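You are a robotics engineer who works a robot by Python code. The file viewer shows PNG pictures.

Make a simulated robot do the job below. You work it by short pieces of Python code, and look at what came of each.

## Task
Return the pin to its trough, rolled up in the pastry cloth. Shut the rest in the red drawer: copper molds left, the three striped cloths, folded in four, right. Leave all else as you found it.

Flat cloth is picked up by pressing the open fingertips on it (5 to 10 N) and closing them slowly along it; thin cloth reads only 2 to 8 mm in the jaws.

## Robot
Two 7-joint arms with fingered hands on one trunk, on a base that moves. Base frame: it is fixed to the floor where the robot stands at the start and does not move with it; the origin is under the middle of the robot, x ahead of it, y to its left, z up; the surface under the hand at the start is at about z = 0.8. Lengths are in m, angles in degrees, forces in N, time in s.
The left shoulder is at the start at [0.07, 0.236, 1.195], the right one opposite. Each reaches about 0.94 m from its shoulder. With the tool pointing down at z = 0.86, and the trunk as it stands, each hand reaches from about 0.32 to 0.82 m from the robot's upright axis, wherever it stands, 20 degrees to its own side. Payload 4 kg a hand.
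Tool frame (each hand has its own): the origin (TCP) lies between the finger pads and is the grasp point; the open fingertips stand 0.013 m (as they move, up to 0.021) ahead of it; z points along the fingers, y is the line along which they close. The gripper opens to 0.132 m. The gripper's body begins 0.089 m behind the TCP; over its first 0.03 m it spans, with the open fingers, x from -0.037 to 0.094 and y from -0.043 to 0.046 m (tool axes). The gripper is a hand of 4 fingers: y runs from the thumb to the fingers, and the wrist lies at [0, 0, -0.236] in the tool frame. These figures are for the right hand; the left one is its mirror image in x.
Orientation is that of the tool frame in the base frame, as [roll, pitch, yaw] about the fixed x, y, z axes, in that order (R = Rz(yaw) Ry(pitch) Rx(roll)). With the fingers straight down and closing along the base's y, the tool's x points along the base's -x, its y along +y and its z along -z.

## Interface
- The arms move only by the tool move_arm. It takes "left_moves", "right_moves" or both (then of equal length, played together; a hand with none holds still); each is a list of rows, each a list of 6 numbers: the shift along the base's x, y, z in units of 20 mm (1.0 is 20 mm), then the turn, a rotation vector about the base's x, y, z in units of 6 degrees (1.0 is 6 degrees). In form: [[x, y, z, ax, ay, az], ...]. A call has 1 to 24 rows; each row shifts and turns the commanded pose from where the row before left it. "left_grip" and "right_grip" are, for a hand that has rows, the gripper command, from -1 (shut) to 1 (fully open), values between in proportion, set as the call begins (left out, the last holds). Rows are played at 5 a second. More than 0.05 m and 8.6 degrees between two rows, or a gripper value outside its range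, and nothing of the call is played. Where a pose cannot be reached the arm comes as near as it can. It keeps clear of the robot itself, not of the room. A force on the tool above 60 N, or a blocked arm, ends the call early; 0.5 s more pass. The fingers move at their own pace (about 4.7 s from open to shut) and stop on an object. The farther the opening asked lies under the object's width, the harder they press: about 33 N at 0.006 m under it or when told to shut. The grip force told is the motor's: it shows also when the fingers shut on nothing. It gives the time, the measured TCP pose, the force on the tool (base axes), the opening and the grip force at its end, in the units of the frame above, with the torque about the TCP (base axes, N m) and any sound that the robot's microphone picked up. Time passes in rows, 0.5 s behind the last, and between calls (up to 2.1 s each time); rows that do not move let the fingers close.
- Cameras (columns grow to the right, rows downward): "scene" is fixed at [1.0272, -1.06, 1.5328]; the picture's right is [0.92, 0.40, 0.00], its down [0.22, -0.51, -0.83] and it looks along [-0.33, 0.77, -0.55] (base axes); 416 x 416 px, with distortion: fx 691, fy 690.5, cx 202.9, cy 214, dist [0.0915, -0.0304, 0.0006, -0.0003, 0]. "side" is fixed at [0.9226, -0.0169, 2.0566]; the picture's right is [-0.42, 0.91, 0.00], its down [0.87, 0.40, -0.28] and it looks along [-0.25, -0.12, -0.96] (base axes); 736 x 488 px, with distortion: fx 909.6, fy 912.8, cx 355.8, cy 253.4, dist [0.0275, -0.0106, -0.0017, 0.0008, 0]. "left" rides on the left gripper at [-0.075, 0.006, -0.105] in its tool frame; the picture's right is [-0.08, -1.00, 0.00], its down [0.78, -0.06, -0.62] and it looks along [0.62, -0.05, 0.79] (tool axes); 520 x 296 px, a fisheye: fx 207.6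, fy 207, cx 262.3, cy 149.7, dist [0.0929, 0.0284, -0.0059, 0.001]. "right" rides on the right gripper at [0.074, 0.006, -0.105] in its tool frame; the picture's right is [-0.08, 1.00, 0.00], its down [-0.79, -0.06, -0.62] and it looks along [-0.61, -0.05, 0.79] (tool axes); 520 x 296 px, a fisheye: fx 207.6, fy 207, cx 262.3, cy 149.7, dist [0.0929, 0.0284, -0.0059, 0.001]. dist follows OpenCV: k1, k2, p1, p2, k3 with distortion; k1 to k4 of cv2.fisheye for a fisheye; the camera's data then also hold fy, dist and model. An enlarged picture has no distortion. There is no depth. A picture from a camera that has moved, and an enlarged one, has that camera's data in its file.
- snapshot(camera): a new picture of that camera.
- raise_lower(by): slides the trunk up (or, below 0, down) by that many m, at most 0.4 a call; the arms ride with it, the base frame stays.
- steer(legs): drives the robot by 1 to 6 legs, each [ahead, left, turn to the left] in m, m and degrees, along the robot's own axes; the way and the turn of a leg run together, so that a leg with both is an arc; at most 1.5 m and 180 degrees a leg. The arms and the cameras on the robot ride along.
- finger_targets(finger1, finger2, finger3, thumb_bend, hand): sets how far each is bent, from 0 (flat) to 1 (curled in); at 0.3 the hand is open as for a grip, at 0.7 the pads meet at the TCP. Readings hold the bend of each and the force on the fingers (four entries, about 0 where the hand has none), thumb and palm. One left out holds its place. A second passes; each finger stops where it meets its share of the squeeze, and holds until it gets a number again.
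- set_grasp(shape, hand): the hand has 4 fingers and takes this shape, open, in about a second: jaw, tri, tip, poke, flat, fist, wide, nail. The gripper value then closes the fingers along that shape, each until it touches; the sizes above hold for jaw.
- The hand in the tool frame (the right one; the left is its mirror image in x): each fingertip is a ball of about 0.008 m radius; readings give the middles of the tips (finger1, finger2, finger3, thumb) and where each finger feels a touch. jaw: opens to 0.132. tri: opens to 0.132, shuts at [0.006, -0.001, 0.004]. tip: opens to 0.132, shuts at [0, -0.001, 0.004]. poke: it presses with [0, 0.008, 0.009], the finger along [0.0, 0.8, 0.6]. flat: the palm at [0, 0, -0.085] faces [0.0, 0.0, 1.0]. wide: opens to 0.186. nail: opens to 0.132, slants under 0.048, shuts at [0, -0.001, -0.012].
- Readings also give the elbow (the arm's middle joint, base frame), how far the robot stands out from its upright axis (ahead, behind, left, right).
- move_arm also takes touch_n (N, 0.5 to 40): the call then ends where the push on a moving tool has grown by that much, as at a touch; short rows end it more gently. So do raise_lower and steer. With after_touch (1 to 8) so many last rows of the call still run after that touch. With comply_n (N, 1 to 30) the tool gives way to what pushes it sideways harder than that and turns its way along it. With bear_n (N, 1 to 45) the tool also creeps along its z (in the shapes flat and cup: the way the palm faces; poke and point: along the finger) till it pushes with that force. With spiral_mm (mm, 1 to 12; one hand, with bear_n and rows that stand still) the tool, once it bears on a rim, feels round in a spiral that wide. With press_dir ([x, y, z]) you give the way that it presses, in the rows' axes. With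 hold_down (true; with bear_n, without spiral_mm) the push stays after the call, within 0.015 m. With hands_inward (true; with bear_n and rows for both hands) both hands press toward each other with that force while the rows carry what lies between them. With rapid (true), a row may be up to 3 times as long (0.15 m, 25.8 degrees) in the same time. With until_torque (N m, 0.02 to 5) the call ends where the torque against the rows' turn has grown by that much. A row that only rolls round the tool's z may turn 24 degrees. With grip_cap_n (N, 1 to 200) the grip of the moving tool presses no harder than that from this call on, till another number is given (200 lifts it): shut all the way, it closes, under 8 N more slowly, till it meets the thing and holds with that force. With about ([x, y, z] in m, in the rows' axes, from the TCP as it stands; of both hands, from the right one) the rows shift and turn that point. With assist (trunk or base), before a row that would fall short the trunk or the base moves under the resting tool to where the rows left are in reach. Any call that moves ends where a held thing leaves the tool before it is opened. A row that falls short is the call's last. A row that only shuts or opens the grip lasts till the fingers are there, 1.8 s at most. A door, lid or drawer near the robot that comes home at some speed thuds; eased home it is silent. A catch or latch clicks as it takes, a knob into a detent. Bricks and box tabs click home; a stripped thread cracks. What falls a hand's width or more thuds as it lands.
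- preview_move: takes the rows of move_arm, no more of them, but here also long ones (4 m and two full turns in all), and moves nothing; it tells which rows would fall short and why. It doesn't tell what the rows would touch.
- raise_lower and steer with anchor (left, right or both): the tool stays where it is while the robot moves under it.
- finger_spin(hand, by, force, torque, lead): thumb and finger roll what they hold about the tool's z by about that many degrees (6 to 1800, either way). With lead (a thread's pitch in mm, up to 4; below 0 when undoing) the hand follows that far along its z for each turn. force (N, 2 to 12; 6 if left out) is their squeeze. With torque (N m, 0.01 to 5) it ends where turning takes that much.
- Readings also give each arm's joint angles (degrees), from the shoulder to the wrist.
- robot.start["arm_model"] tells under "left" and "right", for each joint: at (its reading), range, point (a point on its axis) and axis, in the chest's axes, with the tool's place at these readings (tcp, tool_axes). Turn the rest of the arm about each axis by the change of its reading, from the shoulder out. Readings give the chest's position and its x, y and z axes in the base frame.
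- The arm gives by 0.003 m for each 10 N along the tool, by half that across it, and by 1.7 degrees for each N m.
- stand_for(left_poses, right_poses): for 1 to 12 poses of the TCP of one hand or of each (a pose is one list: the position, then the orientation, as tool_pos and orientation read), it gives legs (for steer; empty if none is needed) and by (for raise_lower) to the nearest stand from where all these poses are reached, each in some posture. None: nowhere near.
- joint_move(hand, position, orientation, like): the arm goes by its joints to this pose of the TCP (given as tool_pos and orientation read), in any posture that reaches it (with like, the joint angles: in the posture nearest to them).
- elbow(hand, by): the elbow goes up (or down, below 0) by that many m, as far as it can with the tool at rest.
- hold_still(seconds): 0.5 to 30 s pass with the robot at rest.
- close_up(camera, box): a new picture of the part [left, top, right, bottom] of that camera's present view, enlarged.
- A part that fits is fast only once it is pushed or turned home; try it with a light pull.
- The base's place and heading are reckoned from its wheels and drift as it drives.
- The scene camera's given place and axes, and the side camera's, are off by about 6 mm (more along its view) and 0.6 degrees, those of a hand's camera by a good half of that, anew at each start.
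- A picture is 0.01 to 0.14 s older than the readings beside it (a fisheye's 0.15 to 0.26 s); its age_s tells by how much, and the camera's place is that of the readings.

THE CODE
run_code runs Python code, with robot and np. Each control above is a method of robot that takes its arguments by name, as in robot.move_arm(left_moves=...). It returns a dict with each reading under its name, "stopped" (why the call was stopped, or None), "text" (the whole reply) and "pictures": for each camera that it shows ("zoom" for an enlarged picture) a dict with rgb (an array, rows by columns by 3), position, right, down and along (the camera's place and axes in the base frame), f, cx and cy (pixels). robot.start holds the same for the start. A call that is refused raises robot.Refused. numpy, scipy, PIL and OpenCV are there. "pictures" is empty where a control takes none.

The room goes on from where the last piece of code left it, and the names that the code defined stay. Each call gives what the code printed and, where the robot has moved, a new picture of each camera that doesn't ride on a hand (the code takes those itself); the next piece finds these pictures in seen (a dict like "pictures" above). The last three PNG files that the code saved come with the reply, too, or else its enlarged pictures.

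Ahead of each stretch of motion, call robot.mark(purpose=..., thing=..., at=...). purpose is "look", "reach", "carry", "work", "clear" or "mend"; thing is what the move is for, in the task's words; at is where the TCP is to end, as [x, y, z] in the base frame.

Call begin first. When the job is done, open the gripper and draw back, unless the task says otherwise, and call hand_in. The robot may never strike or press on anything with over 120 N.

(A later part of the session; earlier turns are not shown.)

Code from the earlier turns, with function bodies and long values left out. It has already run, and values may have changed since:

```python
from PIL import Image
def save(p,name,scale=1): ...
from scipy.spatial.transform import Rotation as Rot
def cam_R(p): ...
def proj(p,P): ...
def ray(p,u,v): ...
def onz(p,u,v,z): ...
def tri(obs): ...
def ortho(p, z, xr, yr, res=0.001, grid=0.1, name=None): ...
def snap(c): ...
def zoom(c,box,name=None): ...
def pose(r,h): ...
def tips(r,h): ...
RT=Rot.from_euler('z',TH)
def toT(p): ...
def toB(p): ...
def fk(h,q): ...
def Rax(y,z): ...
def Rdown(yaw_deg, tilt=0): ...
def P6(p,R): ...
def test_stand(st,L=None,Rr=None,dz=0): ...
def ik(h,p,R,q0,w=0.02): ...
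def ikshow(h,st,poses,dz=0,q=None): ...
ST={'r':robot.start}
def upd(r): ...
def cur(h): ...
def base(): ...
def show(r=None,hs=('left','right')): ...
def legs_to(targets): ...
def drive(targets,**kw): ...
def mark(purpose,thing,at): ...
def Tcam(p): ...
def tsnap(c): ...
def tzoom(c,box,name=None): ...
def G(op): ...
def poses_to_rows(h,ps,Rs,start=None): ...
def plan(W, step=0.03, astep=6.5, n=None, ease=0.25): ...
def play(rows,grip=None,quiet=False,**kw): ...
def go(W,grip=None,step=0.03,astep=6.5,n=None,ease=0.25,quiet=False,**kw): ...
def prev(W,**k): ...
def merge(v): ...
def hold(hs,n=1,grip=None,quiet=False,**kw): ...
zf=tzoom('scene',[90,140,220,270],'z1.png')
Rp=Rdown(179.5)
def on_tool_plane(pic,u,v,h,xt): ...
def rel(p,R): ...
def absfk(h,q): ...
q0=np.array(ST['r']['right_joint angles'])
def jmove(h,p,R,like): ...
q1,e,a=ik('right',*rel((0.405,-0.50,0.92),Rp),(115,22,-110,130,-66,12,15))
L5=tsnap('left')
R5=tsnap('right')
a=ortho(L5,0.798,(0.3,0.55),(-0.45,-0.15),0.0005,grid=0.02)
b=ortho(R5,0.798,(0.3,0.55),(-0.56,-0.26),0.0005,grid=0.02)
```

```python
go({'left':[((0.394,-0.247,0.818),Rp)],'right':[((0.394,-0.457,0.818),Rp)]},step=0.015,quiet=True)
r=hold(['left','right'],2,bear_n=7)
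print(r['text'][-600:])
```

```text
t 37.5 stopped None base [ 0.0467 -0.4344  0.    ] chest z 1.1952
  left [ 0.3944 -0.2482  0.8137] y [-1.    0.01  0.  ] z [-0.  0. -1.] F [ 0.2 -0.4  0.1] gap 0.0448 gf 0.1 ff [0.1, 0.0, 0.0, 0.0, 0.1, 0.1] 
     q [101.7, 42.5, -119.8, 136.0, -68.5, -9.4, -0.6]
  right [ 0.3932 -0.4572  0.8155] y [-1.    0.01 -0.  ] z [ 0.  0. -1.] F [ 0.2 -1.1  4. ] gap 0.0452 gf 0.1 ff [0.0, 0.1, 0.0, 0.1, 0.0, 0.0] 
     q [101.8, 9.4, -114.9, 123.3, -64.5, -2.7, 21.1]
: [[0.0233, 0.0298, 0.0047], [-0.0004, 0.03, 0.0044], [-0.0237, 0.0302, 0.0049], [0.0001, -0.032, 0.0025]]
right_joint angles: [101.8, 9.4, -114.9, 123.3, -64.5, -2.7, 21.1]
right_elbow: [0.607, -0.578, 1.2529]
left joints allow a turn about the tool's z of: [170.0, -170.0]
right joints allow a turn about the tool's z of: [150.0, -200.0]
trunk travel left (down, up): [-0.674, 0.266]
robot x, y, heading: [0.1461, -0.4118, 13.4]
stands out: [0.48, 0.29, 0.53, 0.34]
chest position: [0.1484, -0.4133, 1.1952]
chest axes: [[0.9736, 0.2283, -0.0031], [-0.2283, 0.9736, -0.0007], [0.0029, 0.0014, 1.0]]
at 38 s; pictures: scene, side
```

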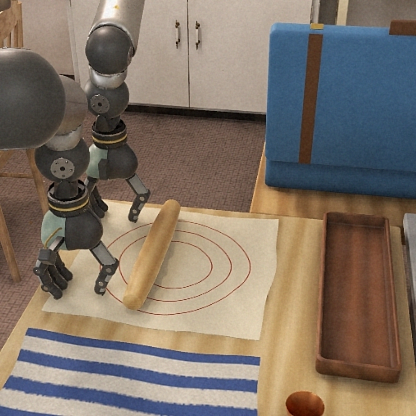

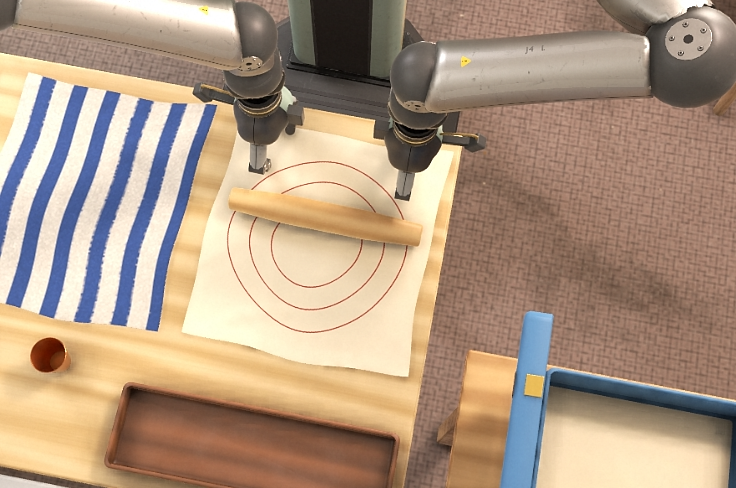

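```python
Rq=Rdown(179.5,-2)
rows=plan({'left':[(None,Rq)],'right':[(None,Rq)]},n=2)
for h in rows: rows[h]+= [[0]*6]*3
r=play(rows,bear_n=7)
print(r['left_moment'],r['right_moment'])
```

```text
t 38.9 stopped None base [ 0.0467 -0.4344  0.    ] chest z 1.1951
  left [ 0.3951 -0.2488  0.8127] y [-1.    0.01  0.02] z [-0.02 -0.   -1.  ] F [-0.2  1.6  8.5] gap 0.0448 gf 0.0 ff [0.0, 0.0, 0.1, 0.1, 3.1, 0.1] 
     q [101.4, 42.6, -119.5, 134.7, -68.2, -7.6, -2.4]
  right [ 0.394  -0.4568  0.8153] y [-1.    0.01  0.02] z [-0.02  0.   -1.  ] F [ 0.1 -1.5  7.3] gap 0.0456 gf 0.2 ff [0.0, 0.1, 0.0, 0.0, 0.0, 0.0] 
     q [101.5, 9.9, -114.8, 122.1, -64.3, -0.9, 19.5]
  >> left_touch: [-, -, -, [-0.0038, -0.0354, 0.0126]]
[0.14, -0.25, 0.06] [0.04, -0.27, -0.05]
at 39 s; pictures: scene, side
```

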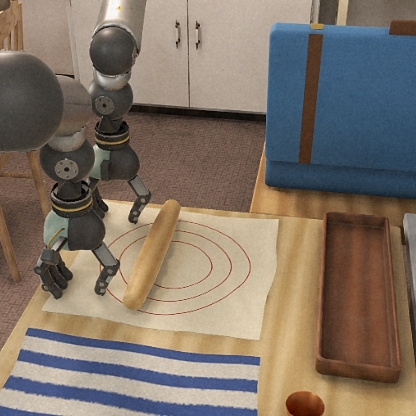

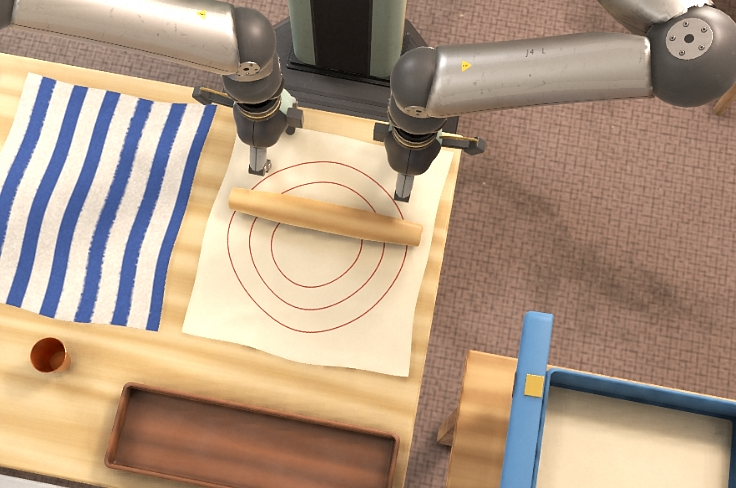

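```python
Rq=Rdown(179.5,0.2)
rows=plan({'left':[(None,Rq)],'right':[(None,Rq)]},n=2)
for h in rows: rows[h]+= [[0]*6]*3
r=play(rows,bear_n=7)
print(toT(r['left_moment']),toT(r['right_moment']))
```

```text
t 40.4 stopped None base [ 0.0467 -0.4344  0.    ] chest z 1.195
  left [ 0.3947 -0.2489  0.8126] y [-1.    0.    0.01] z [-0.01 -0.   -1.  ] F [-0.6 -0.3  5.8] gap 0.0452 gf 0.1 ff [0.1, 0.0, 0.1, 0.0, 0.1, 0.0] 
     q [101.3, 42.5, -119.6, 135.5, -68.4, -9.1, -1.0]
  right [ 0.3933 -0.4571  0.8156] y [-1.    0.01  0.01] z [-0.01  0.   -1.  ] F [-0.5  0.1  8.2] gap 0.0429 gf 0.1 ff [0.1, 0.0, 0.0, 0.0, 0.1, 0.1] 
     q [101.6, 9.8, -114.8, 122.9, -64.4, -2.1, 20.4]
[0.0927 0.1732 0.01  ] [-0.038   0.1427  0.    ]
at 40 s; pictures: scene, side
```

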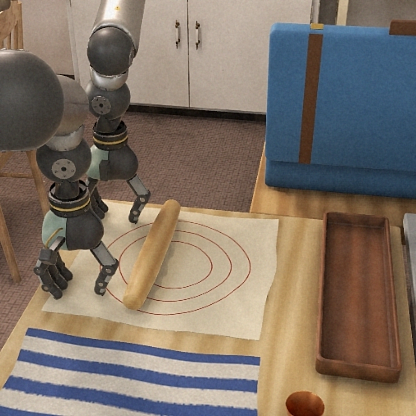

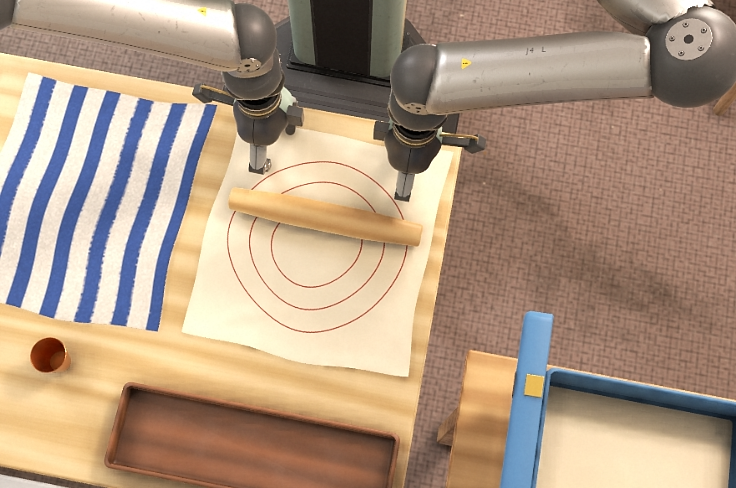

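```python
def rowT(d=(0,0,0),w=(0,0,0)): return [float(x) for x in np.r_[toB(d)/0.02,toB(w)/6]]
mark('work','pastry cloth',(0.405,-0.247,0.813))
rw=[rowT((0.0015,0,0),(0,0.15,0))]*2+[rowT((0.0015,0,0))]*6+[rowT()]*2
r=play({'left':rw,'right':rw},grip={'left':-1,'right':-1},bear_n=7,grip_cap_n=200)
print(toT(r['left_moment']),toT(r['right_moment']))
L6=tsnap('left'); R6=tsnap('right')
Image.fromarray(np.vstack([L6['rgb'],R6['rgb']])).resize((1040,1184),Image.LANCZOS).save('h.png')
zf=tzoom('scene',[20,160,180,320],'z1.png')
```

```text
t 42.9 stopped None base [ 0.0467 -0.4344  0.    ] chest z 1.1951
  left [ 0.4082 -0.2504  0.8141] y [-1.  0.  0.] z [-0. -0. -1.] F [ 1.1 -0.4 12.7] gap 0.0 gf 0.8 ff [0.1, 0.2, 0.1, 0.1, 5.3, 0.0] 
     q [101.4, 42.2, -119.1, 133.3, -68.4, -8.0, -2.6]
  right [ 0.4065 -0.4561  0.8161] y [-1.    0.01  0.01] z [-0.01  0.01 -1.  ] F [-14.9  14.2  -1.6] gap 0.0 gf 33.1 ff [0.0, 0.1, 0.1, 0.1, 0.0, 0.1] 
     q [101.7, 10.3, -114.9, 120.7, -64.2, -1.0, 17.9]
  >> left_touch: [-, -, -, [-0.0029, -0.0131, 0.0163]]
[ 0.0375 -0.1015  0.01  ] [-0.5449 -0.7337  0.04  ]
at 43 s; pictures: scene, side, h.png, z1.png
```

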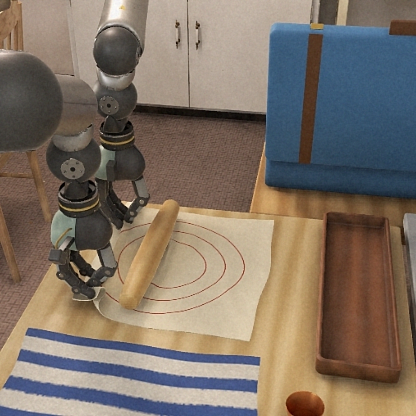

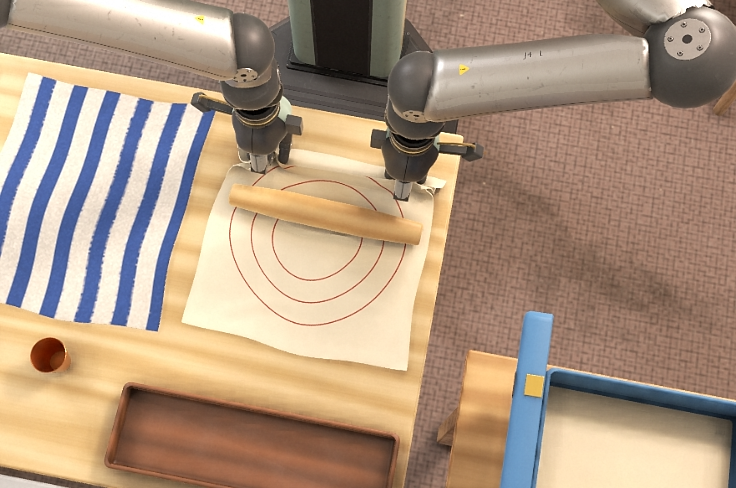

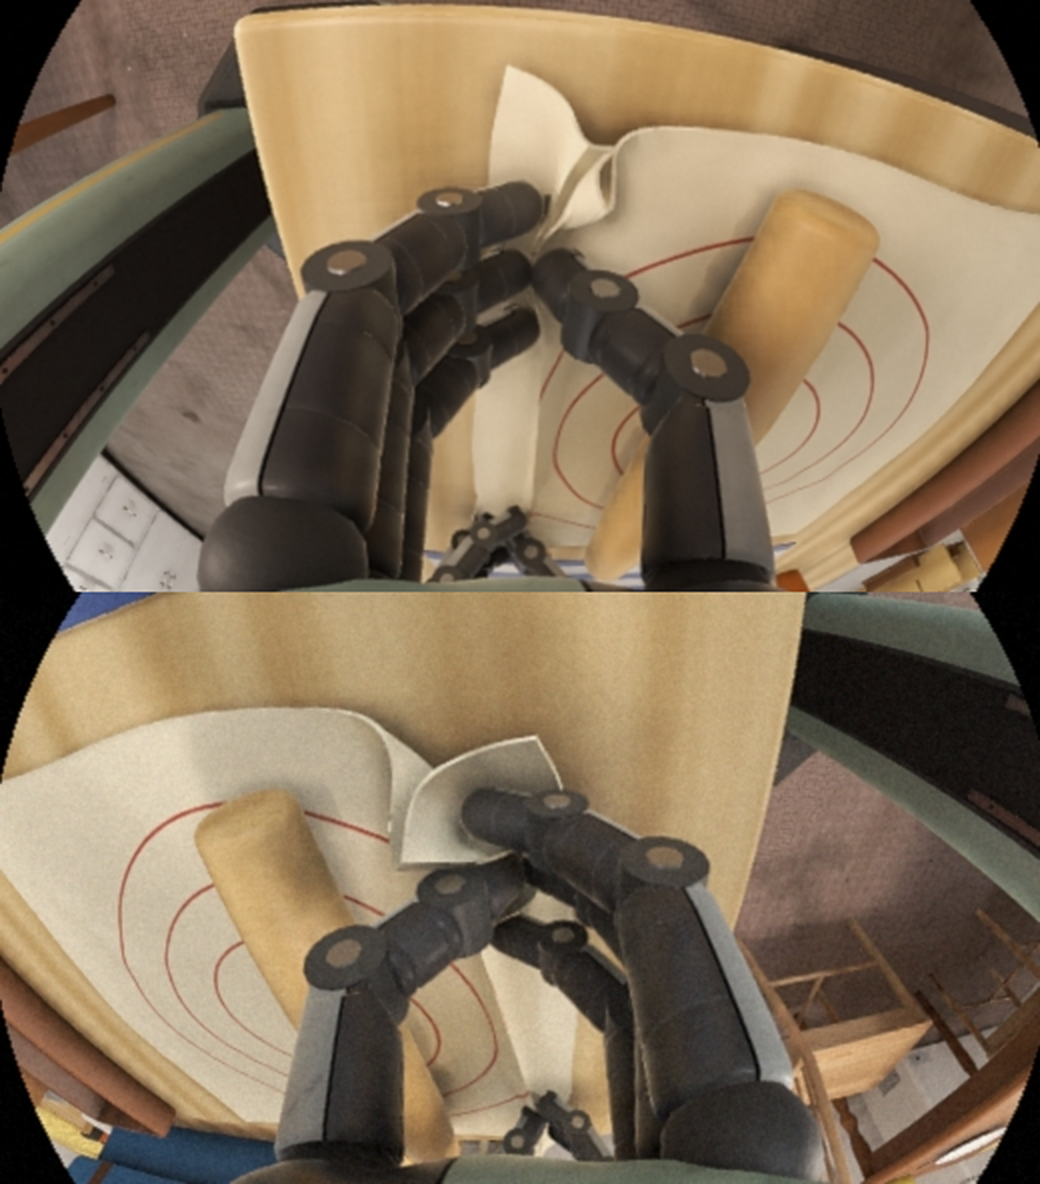

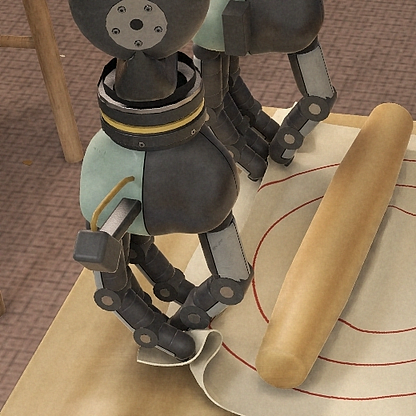

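```python
print(r['left_bend'],r['right_bend'],r['left_fingertips'],r['right_fingertips'])
go({'left':[((0.418,-0.249,0.85),None)],'right':[((0.418,-0.456,0.852),None)]},step=0.01)
r=ST['r'];print(r['left_bend'],r['right_bend'],r['left_fingertips'],r['right_fingertips'])
def both(name='h.png',s=1.5):
    L=tsnap('left'); R=tsnap('right')
    Image.fromarray(np.vstack([L['rgb'],R['rgb']])).resize((int(520*s),int(592*s)),Image.LANCZOS).save(name); return L,R
L7,R7=both(s=2)
zf=tzoom('scene',[20,150,200,330],'z1.png')
```

```text
[0.71, 0.7, 0.72, 0.7] [0.77, 0.69, 0.76, 0.7] [[-0.0229, 0.0049, 0.0047], [0.0006, 0.0063, 0.0061], [0.0229, 0.0007, 0.0058], [-0.0002, -0.011, 0.0053]] [[0.0229, -0.0069, -0.0001], [-0.0009, 0.0084, 0.0062], [-0.0222, -0.0051, 0.001], [0.0003, -0.0069, 0.0032]]
t 44.6 stopped None base [ 0.0467 -0.4344  0.    ] chest z 1.1949
  left [ 0.4165 -0.248   0.8458] y [-1.    0.    0.01] z [-0.01 -0.   -1.  ] F [ 0.1 -0.1 -0.1] gap 0.0 gf 15.4 ff [0.0, 0.0, 0.0, 0.0, 0.0, 0.0] 
     q [105.4, 43.4, -116.3, 134.2, -71.1, -2.2, -2.2]
  right [ 0.417  -0.4571  0.8496] y [-1.    0.01  0.01] z [-0.01  0.   -1.  ] F [ 0.6  0.5 -0.5] gap 0.0 gf 32.4 ff [0.0, 0.1, 0.0, 0.1, 0.1, 0.0] 
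     q [105.3, 11.8, -111.8, 121.3, -66.3, 3.9, 17.6]
[0.78, 0.65, 0.78, 0.9] [0.79, 0.64, 0.79, 0.74] [[-0.023, -0.0103, 0.0001], [0.0003, 0.013, 0.0085], [0.023, -0.0108, -0.0004], [0.0002, 0.0036, 0.0014]] [[0.0228, -0.0114, -0.0031], [-0.0001, 0.0154, 0.0088], [-0.0228, -0.0123, -0.0021], [0.0001, 0.0042, -0.0018]]
at 46 s; pictures: scene, side, h.png, z1.png
```

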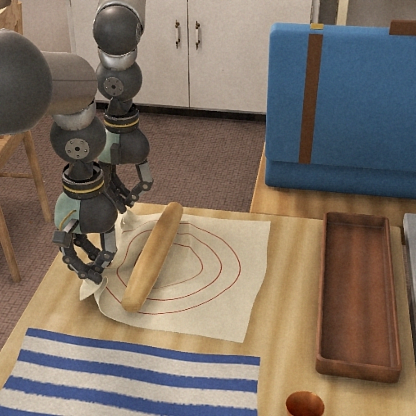

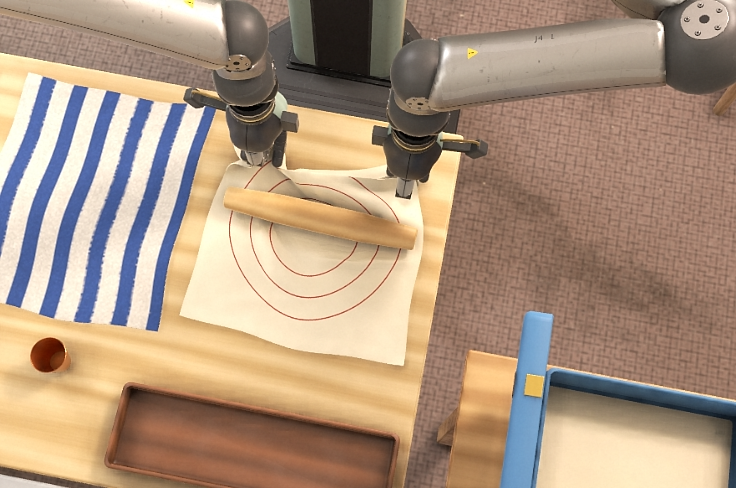

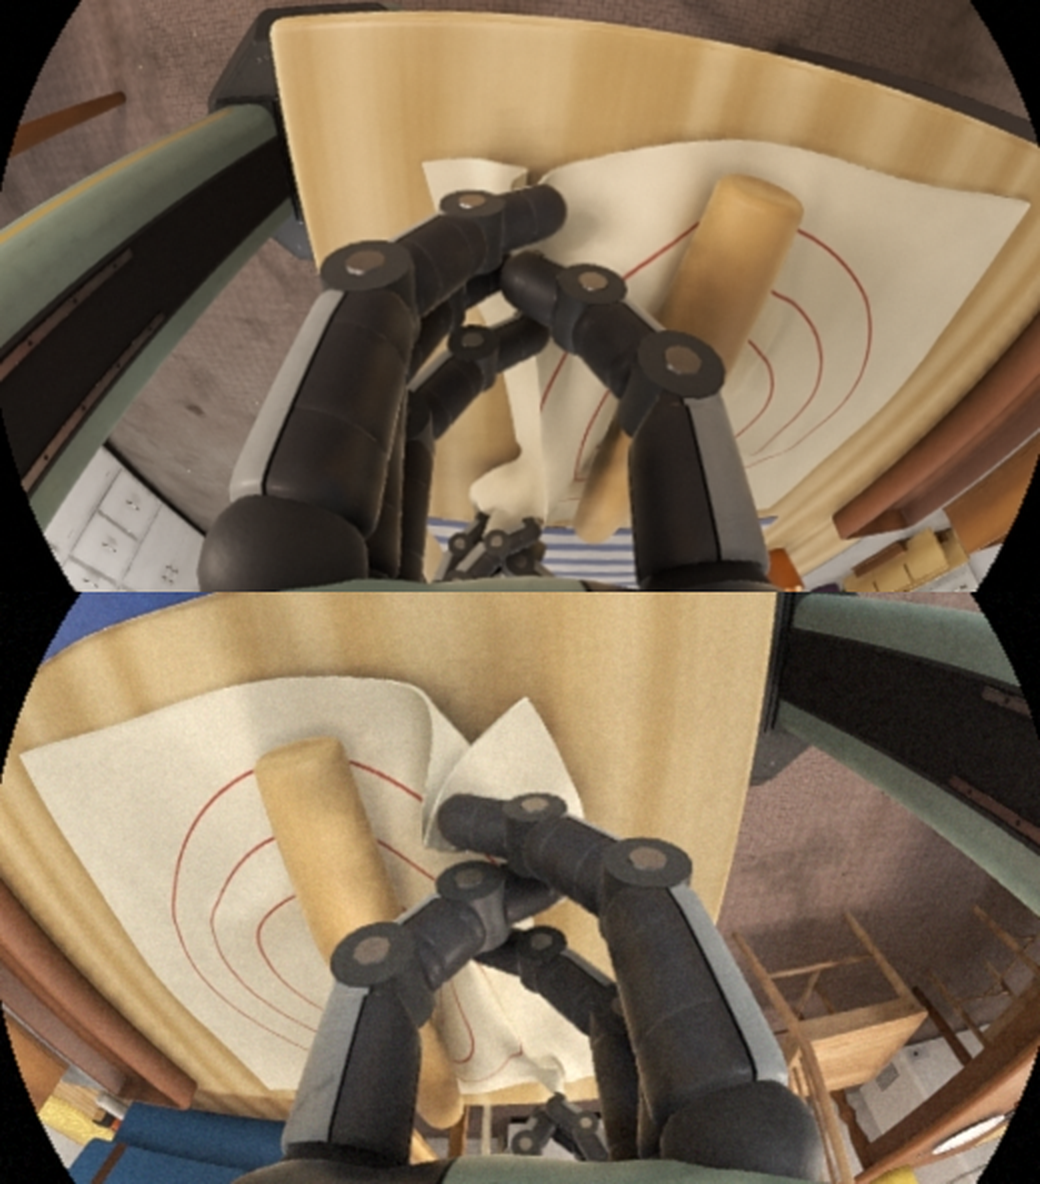

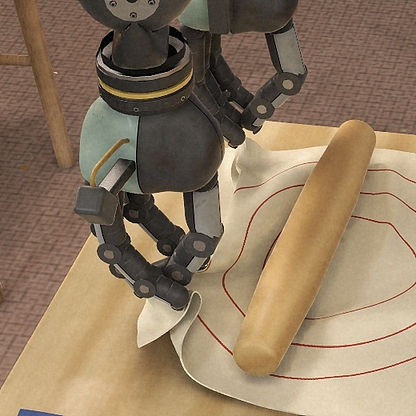

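```python
za=tzoom('right',[235,225,315,296],'z1.png')
zb=tzoom('scene',[85,175,165,255],'z2.png')
zc=tzoom('left',[200,60,340,200],'z3.png')
```

```text
at 46 s; pictures: z1.png, z2.png, z3.png
```

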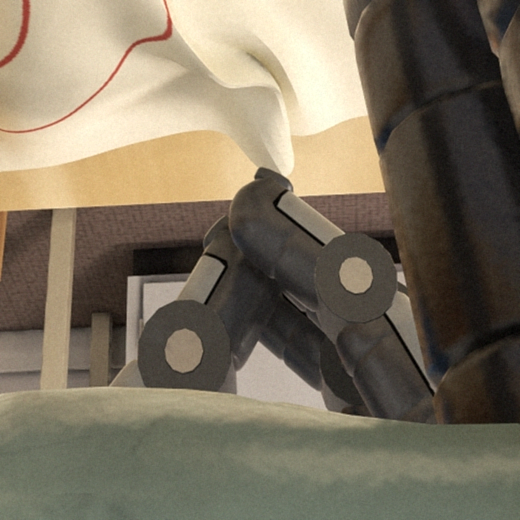

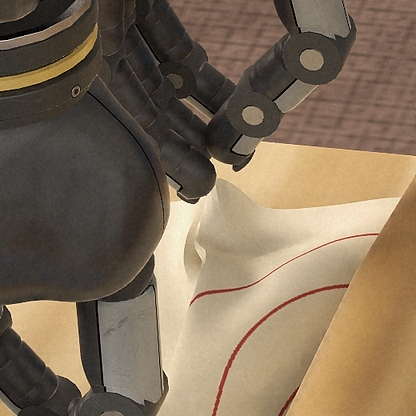

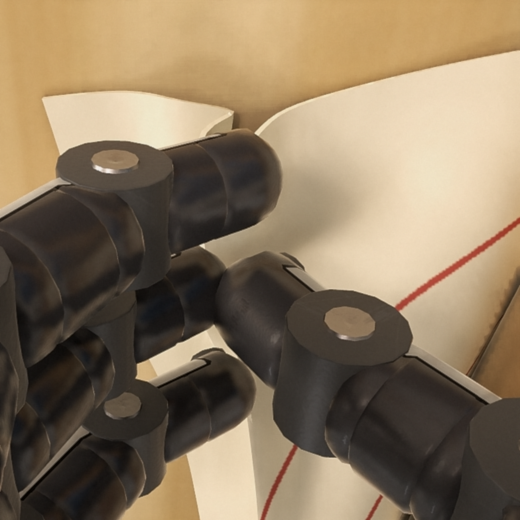

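```python
zd=tzoom('left',[215,225,295,296],'z1.png')
ze=tzoom('scene',[55,245,135,325],'z2.png')
zg=tzoom('right',[190,70,330,210],'z3.png')
print(tri([(za,285,165),(zb,220,183)]))
```

```text
(array([ 0.4102, -0.1721,  0.7876]), [0.0017628520941789792, 0.0017637580279066792])
at 46 s; pictures: z1.png, z2.png, z3.png
```

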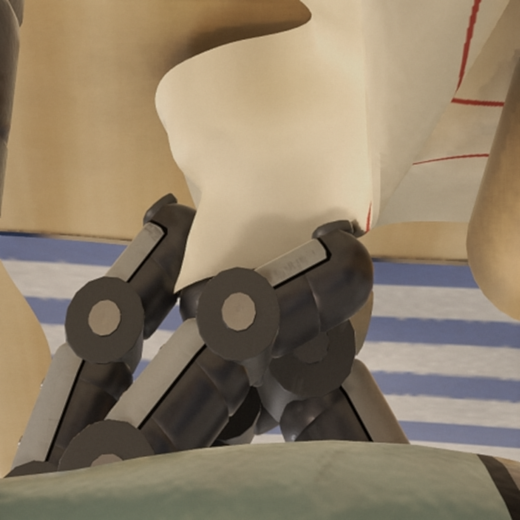

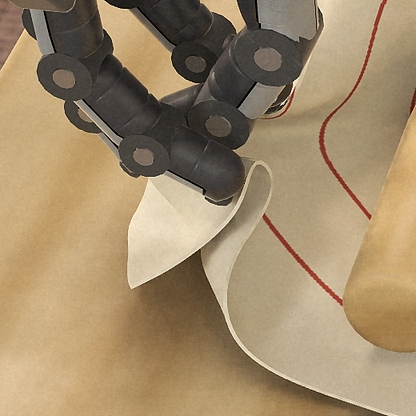

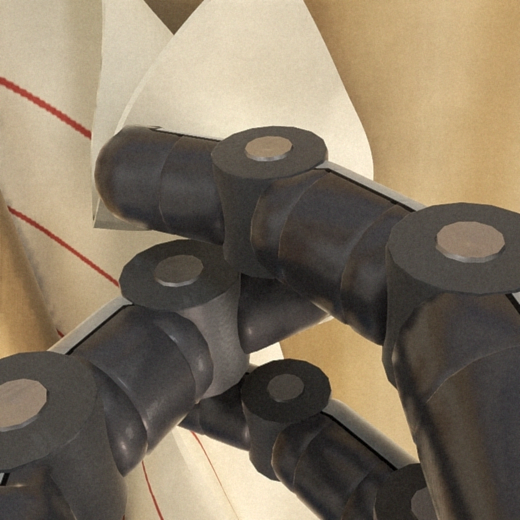

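```python
def onY(p,u,v,Y):
    r=ray(p,u,v); o=np.array(p['position']); return o+r*(Y-o[1])/r[1]
def onX(p,u,v,X):
    r=ray(p,u,v); o=np.array(p['position']); return o+r*(X-o[0])/r[0]
for Y in (-0.23,-0.25,-0.27): print(onY(za,290,170,Y), onY(zb,220,181,Y))
print(toT(tips(ST['r'],'left')))
print(proj(za,toT(tips(ST['r'],'left'))),proj(zb,toT(tips(ST['r'],'left'))))
a=ortho(L7,0.80,(0.3,0.55),(-0.45,-0.15),0.0005,grid=0.02)
b=ortho(R7,0.80,(0.3,0.55),(-0.5,-0.16),0.0005,grid=0.02)
Image.fromarray(np.hstack([a,b])).save('o.png')
```

```text
[ 0.4088 -0.23    0.8171] [ 0.4288 -0.23    0.8259]
[ 0.409  -0.25    0.8261] [ 0.435  -0.25    0.8395]
[ 0.4093 -0.27    0.8351] [ 0.4413 -0.27    0.8531]
[[ 0.4269 -0.225   0.8456]
 [ 0.4034 -0.2482  0.8374]
 [ 0.4272 -0.271   0.8461]
 [ 0.4129 -0.2482  0.8444]]
[[223.7113 309.393 ]
 [319.5578 223.6843]
 [208.3216 226.2727]
 [280.0858 259.6872]] [[214.9955 126.9402]
 [134.9955 174.8509]
 [180.9611 195.5573]
 [159.5017 160.5993]]
at 46 s; pictures: o.png
```

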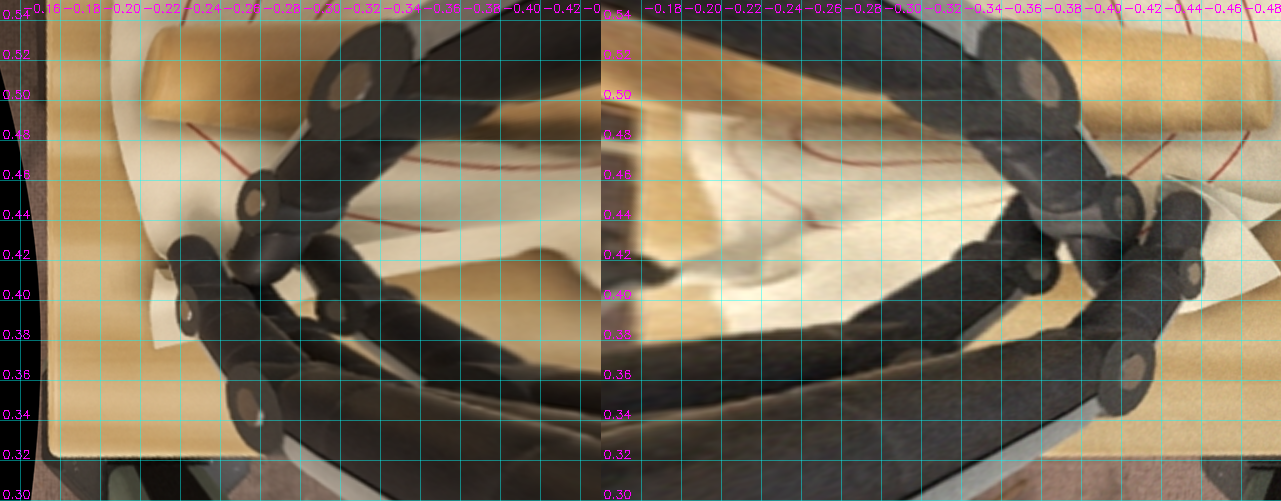

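```python
mark('mend','pastry cloth',(0.412,-0.25,0.814))
rows=plan({'left':[((0.413,-0.25,0.845),Rdown(179.5,-0.7))]},n=7)
play(rows,grip={'left':G(0.04)},quiet=True)
go({'left':[((0.413,-0.25,0.817),None)]},step=0.012)
L8,R8=both(s=1.5)
za=tzoom('right',[235,225,315,296],'z1.png')
zc=tzoom('left',[200,60,340,200],'z3.png')
```

```text
t 49.1 stopped None base [ 0.0467 -0.4344  0.    ] chest z 1.1949
  left [ 0.4123 -0.2504  0.8166] y [-1.    0.01  0.01] z [-0.01  0.01 -1.  ] F [ 0.  -0.4 -0.1] gap 0.0395 gf 0.0 ff [0.0, 0.0, 0.0, 0.1, 0.0, 0.0] 
     q [101.2, 41.9, -117.9, 132.5, -69.6, -6.7, -3.2]
at 49 s; pictures: scene, side, h.png, z1.png, z3.png
```

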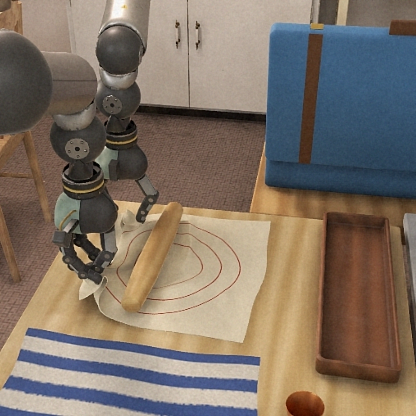

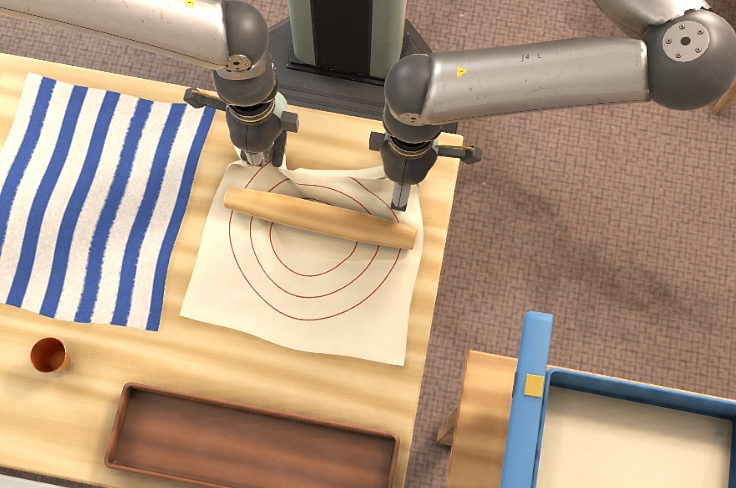

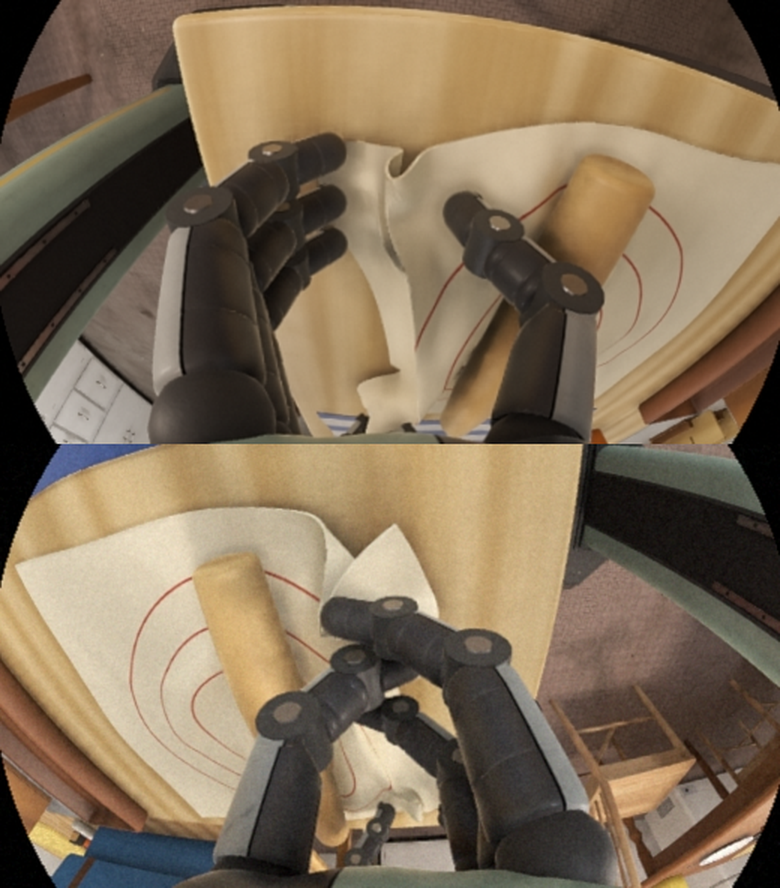

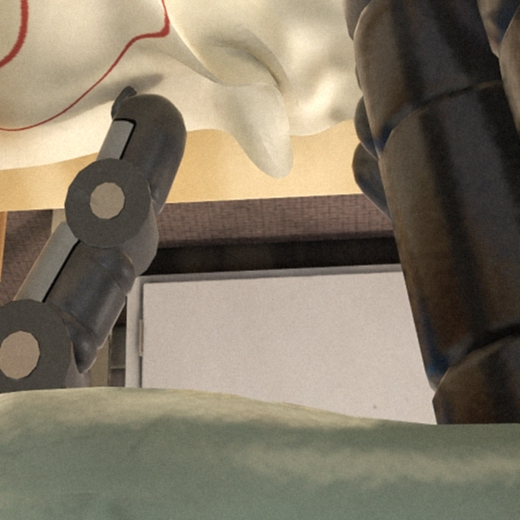

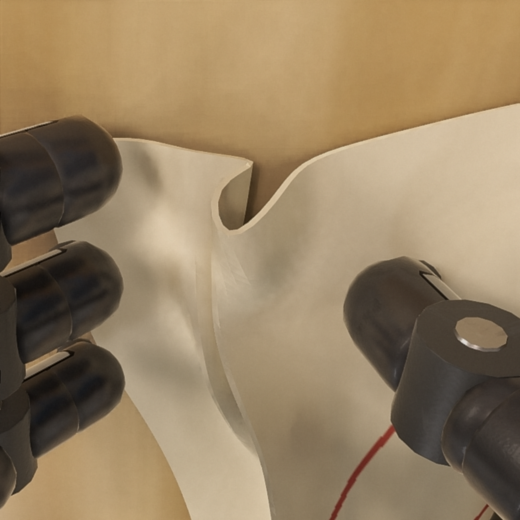

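```python
r=play({'left':[rowT((0.002,0,0))]*2+[rowT()]*4},bear_n=7)
print(toT(r['left_moment']))
r=play({'left':[rowT()]*12},grip={'left':-1},bear_n=7)
print(toT(r['left_moment']),r['left_bend'],r['left_fingertips'])
za=tzoom('right',[235,225,315,296],'z1.png')
zc=tzoom('left',[200,60,340,200],'z3.png')
```

```text
t 50.9 stopped None base [ 0.0467 -0.4344  0.    ] chest z 1.1949
  left [ 0.4156 -0.2499  0.8126] y [-1.    0.01  0.01] z [-0.01  0.01 -1.  ] F [-0.5  0.   6.2] gap 0.0399 gf 0.1 ff [0.0, 0.0, 0.0, 0.1, 0.1, 0.0] 
     q [100.7, 41.9, -118.1, 131.5, -69.3, -7.2, -4.2]
[ 0.0222 -0.0361  0.    ]
t 55.6 stopped None base [ 0.0467 -0.4344  0.    ] chest z 1.1948
  left [ 0.4168 -0.251   0.813 ] y [-1.    0.01  0.02] z [-0.02  0.   -1.  ] F [ 1.8 -0.2  5.8] gap 0.0 gf 33.2 ff [0.0, 0.1, 0.1, 0.1, 0.0, 0.0] 
     q [100.6, 41.8, -117.8, 131.1, -69.3, -6.5, -4.6]
[ 0.0839  0.0931 -0.02  ] [0.8, 0.67, 0.79, 0.72] [[-0.0223, -0.0143, -0.0026], [0.0003, 0.0137, 0.007], [0.0225, -0.0112, -0.002], [0.0003, -0.0044, -0.0003]]
at 56 s; pictures: scene, side, z1.png, z3.png
```

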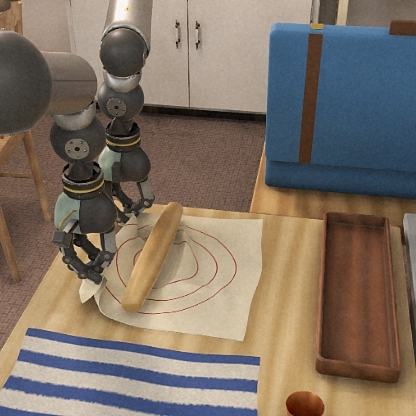

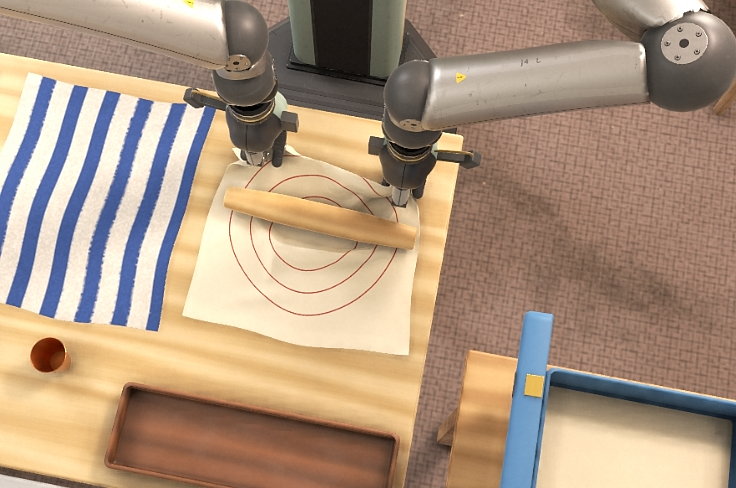

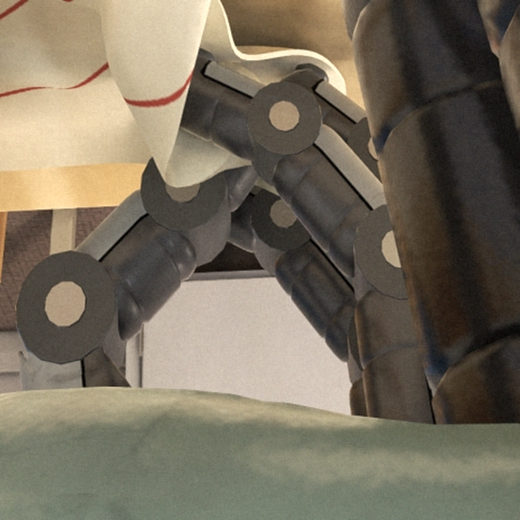

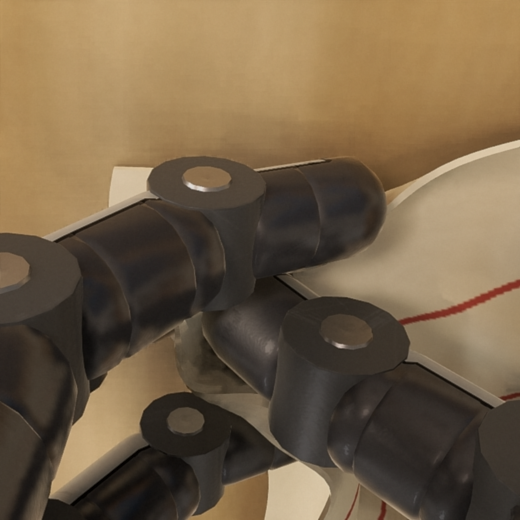

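```python
mark('work','pastry cloth',(0.58,-0.25,0.85))
W={'left':[((0.428,-0.25,0.85),Rdown(179.5,-2)),((0.46,-0.25,0.876),Rdown(179.5,-6)),((0.515,-0.25,0.88),Rdown(179.5,-12))],
   'right':[((0.428,-0.457,0.858),Rdown(179.5,-2)),((0.46,-0.457,0.878),Rdown(179.5,-6)),((0.515,-0.457,0.882),Rdown(179.5,-12))]}
go(W,step=0.012)
L9,R9=both(s=1.5)
zf=tzoom('scene',[60,160,260,360],'z1.png')
```

```text
t 58.9 stopped None base [ 0.0467 -0.4344  0.    ] chest z 1.1936
  left [ 0.5146 -0.2491  0.8783] y [-0.98  0.01  0.21] z [-0.21  0.   -0.98] F [ 0.2 -0.6 -0.2] gap 0.0 gf 33.0 ff [0.0, 0.1, 0.0, 0.0, 0.1, 0.0] 
     q [109.2, 33.8, -118.3, 105.0, -73.8, 21.8, -22.2]
  right [ 0.5152 -0.4568  0.8825] y [-0.98  0.01  0.2 ] z [-0.2   0.01 -0.98] F [0.  0.2 0.3] gap 0.0 gf 32.9 ff [0.0, 0.1, 0.1, 0.0, 0.0, 0.0] 
     q [107.1, 10.0, -113.7, 93.9, -69.3, 26.8, -6.7]
at 61 s; pictures: scene, side, h.png, z1.png
```

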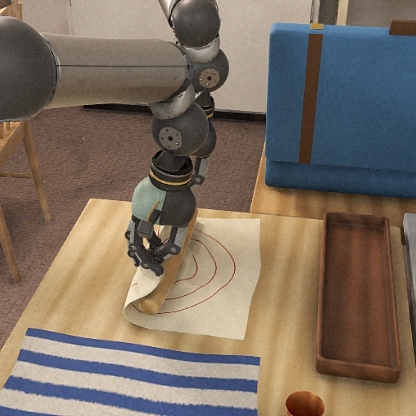

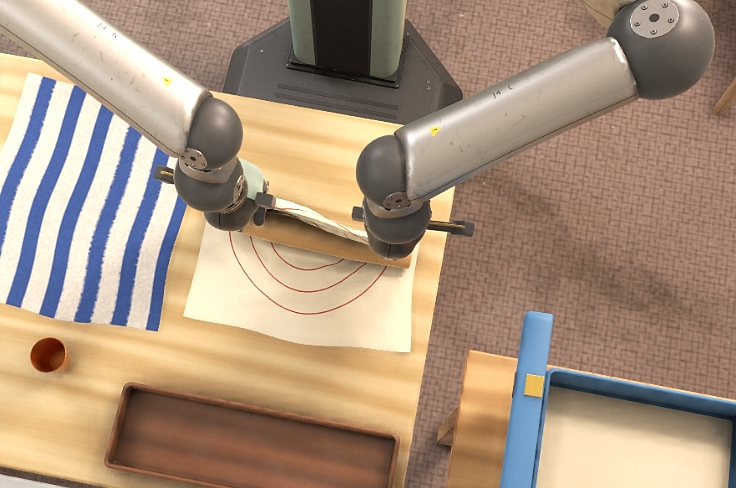

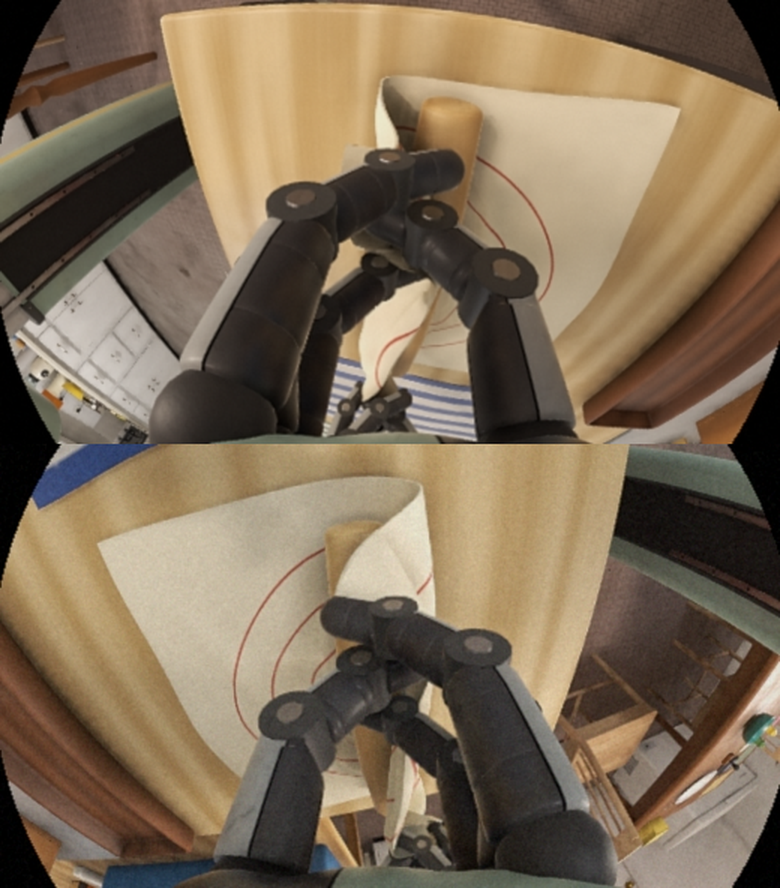

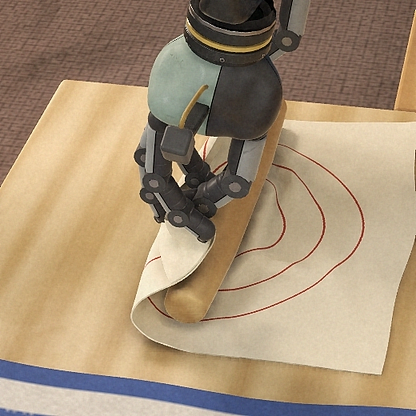

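```python
W={'left':[((0.56,-0.25,0.868),Rdown(179.5,-14)),((0.592,-0.25,0.842),Rdown(179.5,-14))],
   'right':[((0.56,-0.457,0.871),Rdown(179.5,-14)),((0.592,-0.457,0.845),Rdown(179.5,-14))]}
prev(W,step=0.012)
go(W,step=0.012)
L9,R9=both(s=1.5)
zf=tzoom('scene',[90,170,290,370],'z1.png')
```

```text
9 rows: every row is in reach
left fingertips at the last pose, as now bent (base frame): [[0.643, -0.08, 0.841], [0.612, -0.111, 0.835], [0.652, -0.125, 0.84], [0.628, -0.107, 0.844]]
right fingertips at the last pose, as now bent (base frame): [[0.702, -0.327, 0.844], [0.661, -0.313, 0.839], [0.693, -0.282, 0.843], [0.675, -0.31, 0.849]]
t 66.0 stopped None base [ 0.0467 -0.4344  0.    ] chest z 1.1937
  left [ 0.592  -0.2498  0.8414] y [-0.97  0.01  0.24] z [-0.24  0.   -0.97] F [ 0.7 -1.5  2.1] gap 0.0 gf 33.2 ff [0.0, 0.0, 0.1, 0.1, 0.0, 0.0] 
     q [103.3, 22.8, -122.7, 80.1, -73.3, 27.9, -36.1]
  right [ 0.5931 -0.4569  0.844 ] y [-0.97  0.01  0.25] z [-0.25 -0.   -0.97] F [1.1 0.4 0.9] gap 0.0 gf 32.7 ff [0.0, 0.1, 0.0, 0.0, 0.0, 0.1] 
     q [102.2, -0.7, -123.4, 66.9, -69.4, 37.0, -23.2]
at 66 s; pictures: scene, side, h.png, z1.png
```

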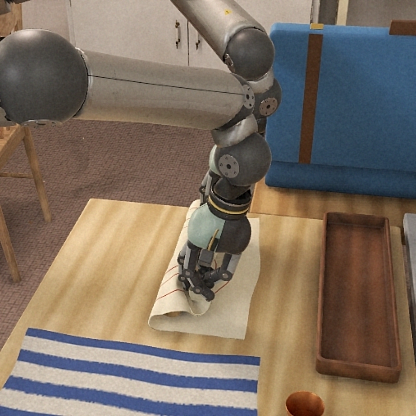

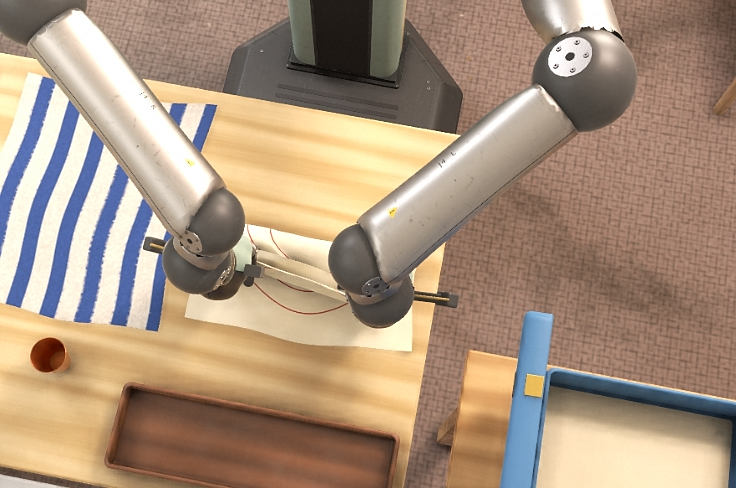

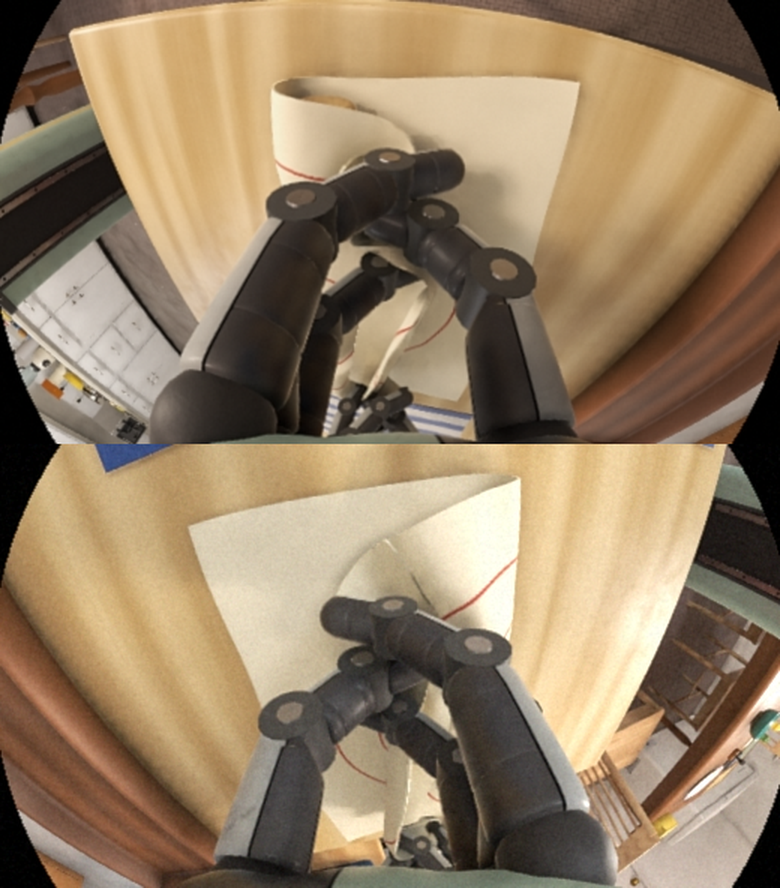

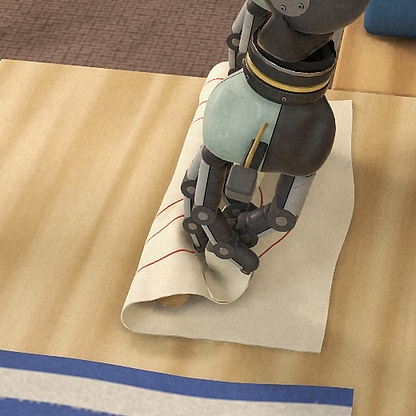

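```python
mark('clear','pastry cloth',(0.60,-0.25,0.90))
go({'left':[((0.605,-0.25,0.84),None)],'right':[((0.605,-0.457,0.843),None)]},grip={'left':G(0.028),'right':G(0.028)},n=7,ease=0,quiet=True)
go({'left':[((0.615,-0.25,0.865),Rdown(179.5,-8)),((0.60,-0.26,0.91),Rdown(179.5,5))],'right':[((0.615,-0.457,0.868),Rdown(179.5,-8)),((0.60,-0.50,0.92),Rdown(179.5,0))]},step=0.02)
L9,R9=both(s=1.5)
zf=tzoom('scene',[110,170,290,350],'z1.png')
zg=tzoom('side',[170,200,440,370],'z2.png')
```

```text
t 70.7 stopped None base [ 0.0467 -0.4344  0.    ] chest z 1.1934
  left [ 0.6006 -0.2602  0.9102] y [-1.    0.01 -0.08] z [ 0.08 -0.   -1.  ] F [-0.1  0.1  0.1] gap 0.0274 gf 0.0 ff [0.1, 0.0, 0.1, 0.0, 0.0, 0.1] 
     q [113.3, 32.5, -118.0, 102.5, -69.1, 11.3, -22.2]
  right [ 0.6001 -0.5011  0.9191] y [-1.    0.01  0.  ] z [-0. -0. -1.] F [ 0.4  0.2 -0.3] gap 0.0274 gf 0.1 ff [0.0, 0.1, 0.0, 0.1, 0.0, 0.0] 
     q [113.8, 13.3, -118.3, 90.8, -67.3, 22.7, -13.6]
at 71 s; pictures: scene, side, h.png, z1.png, z2.png
```

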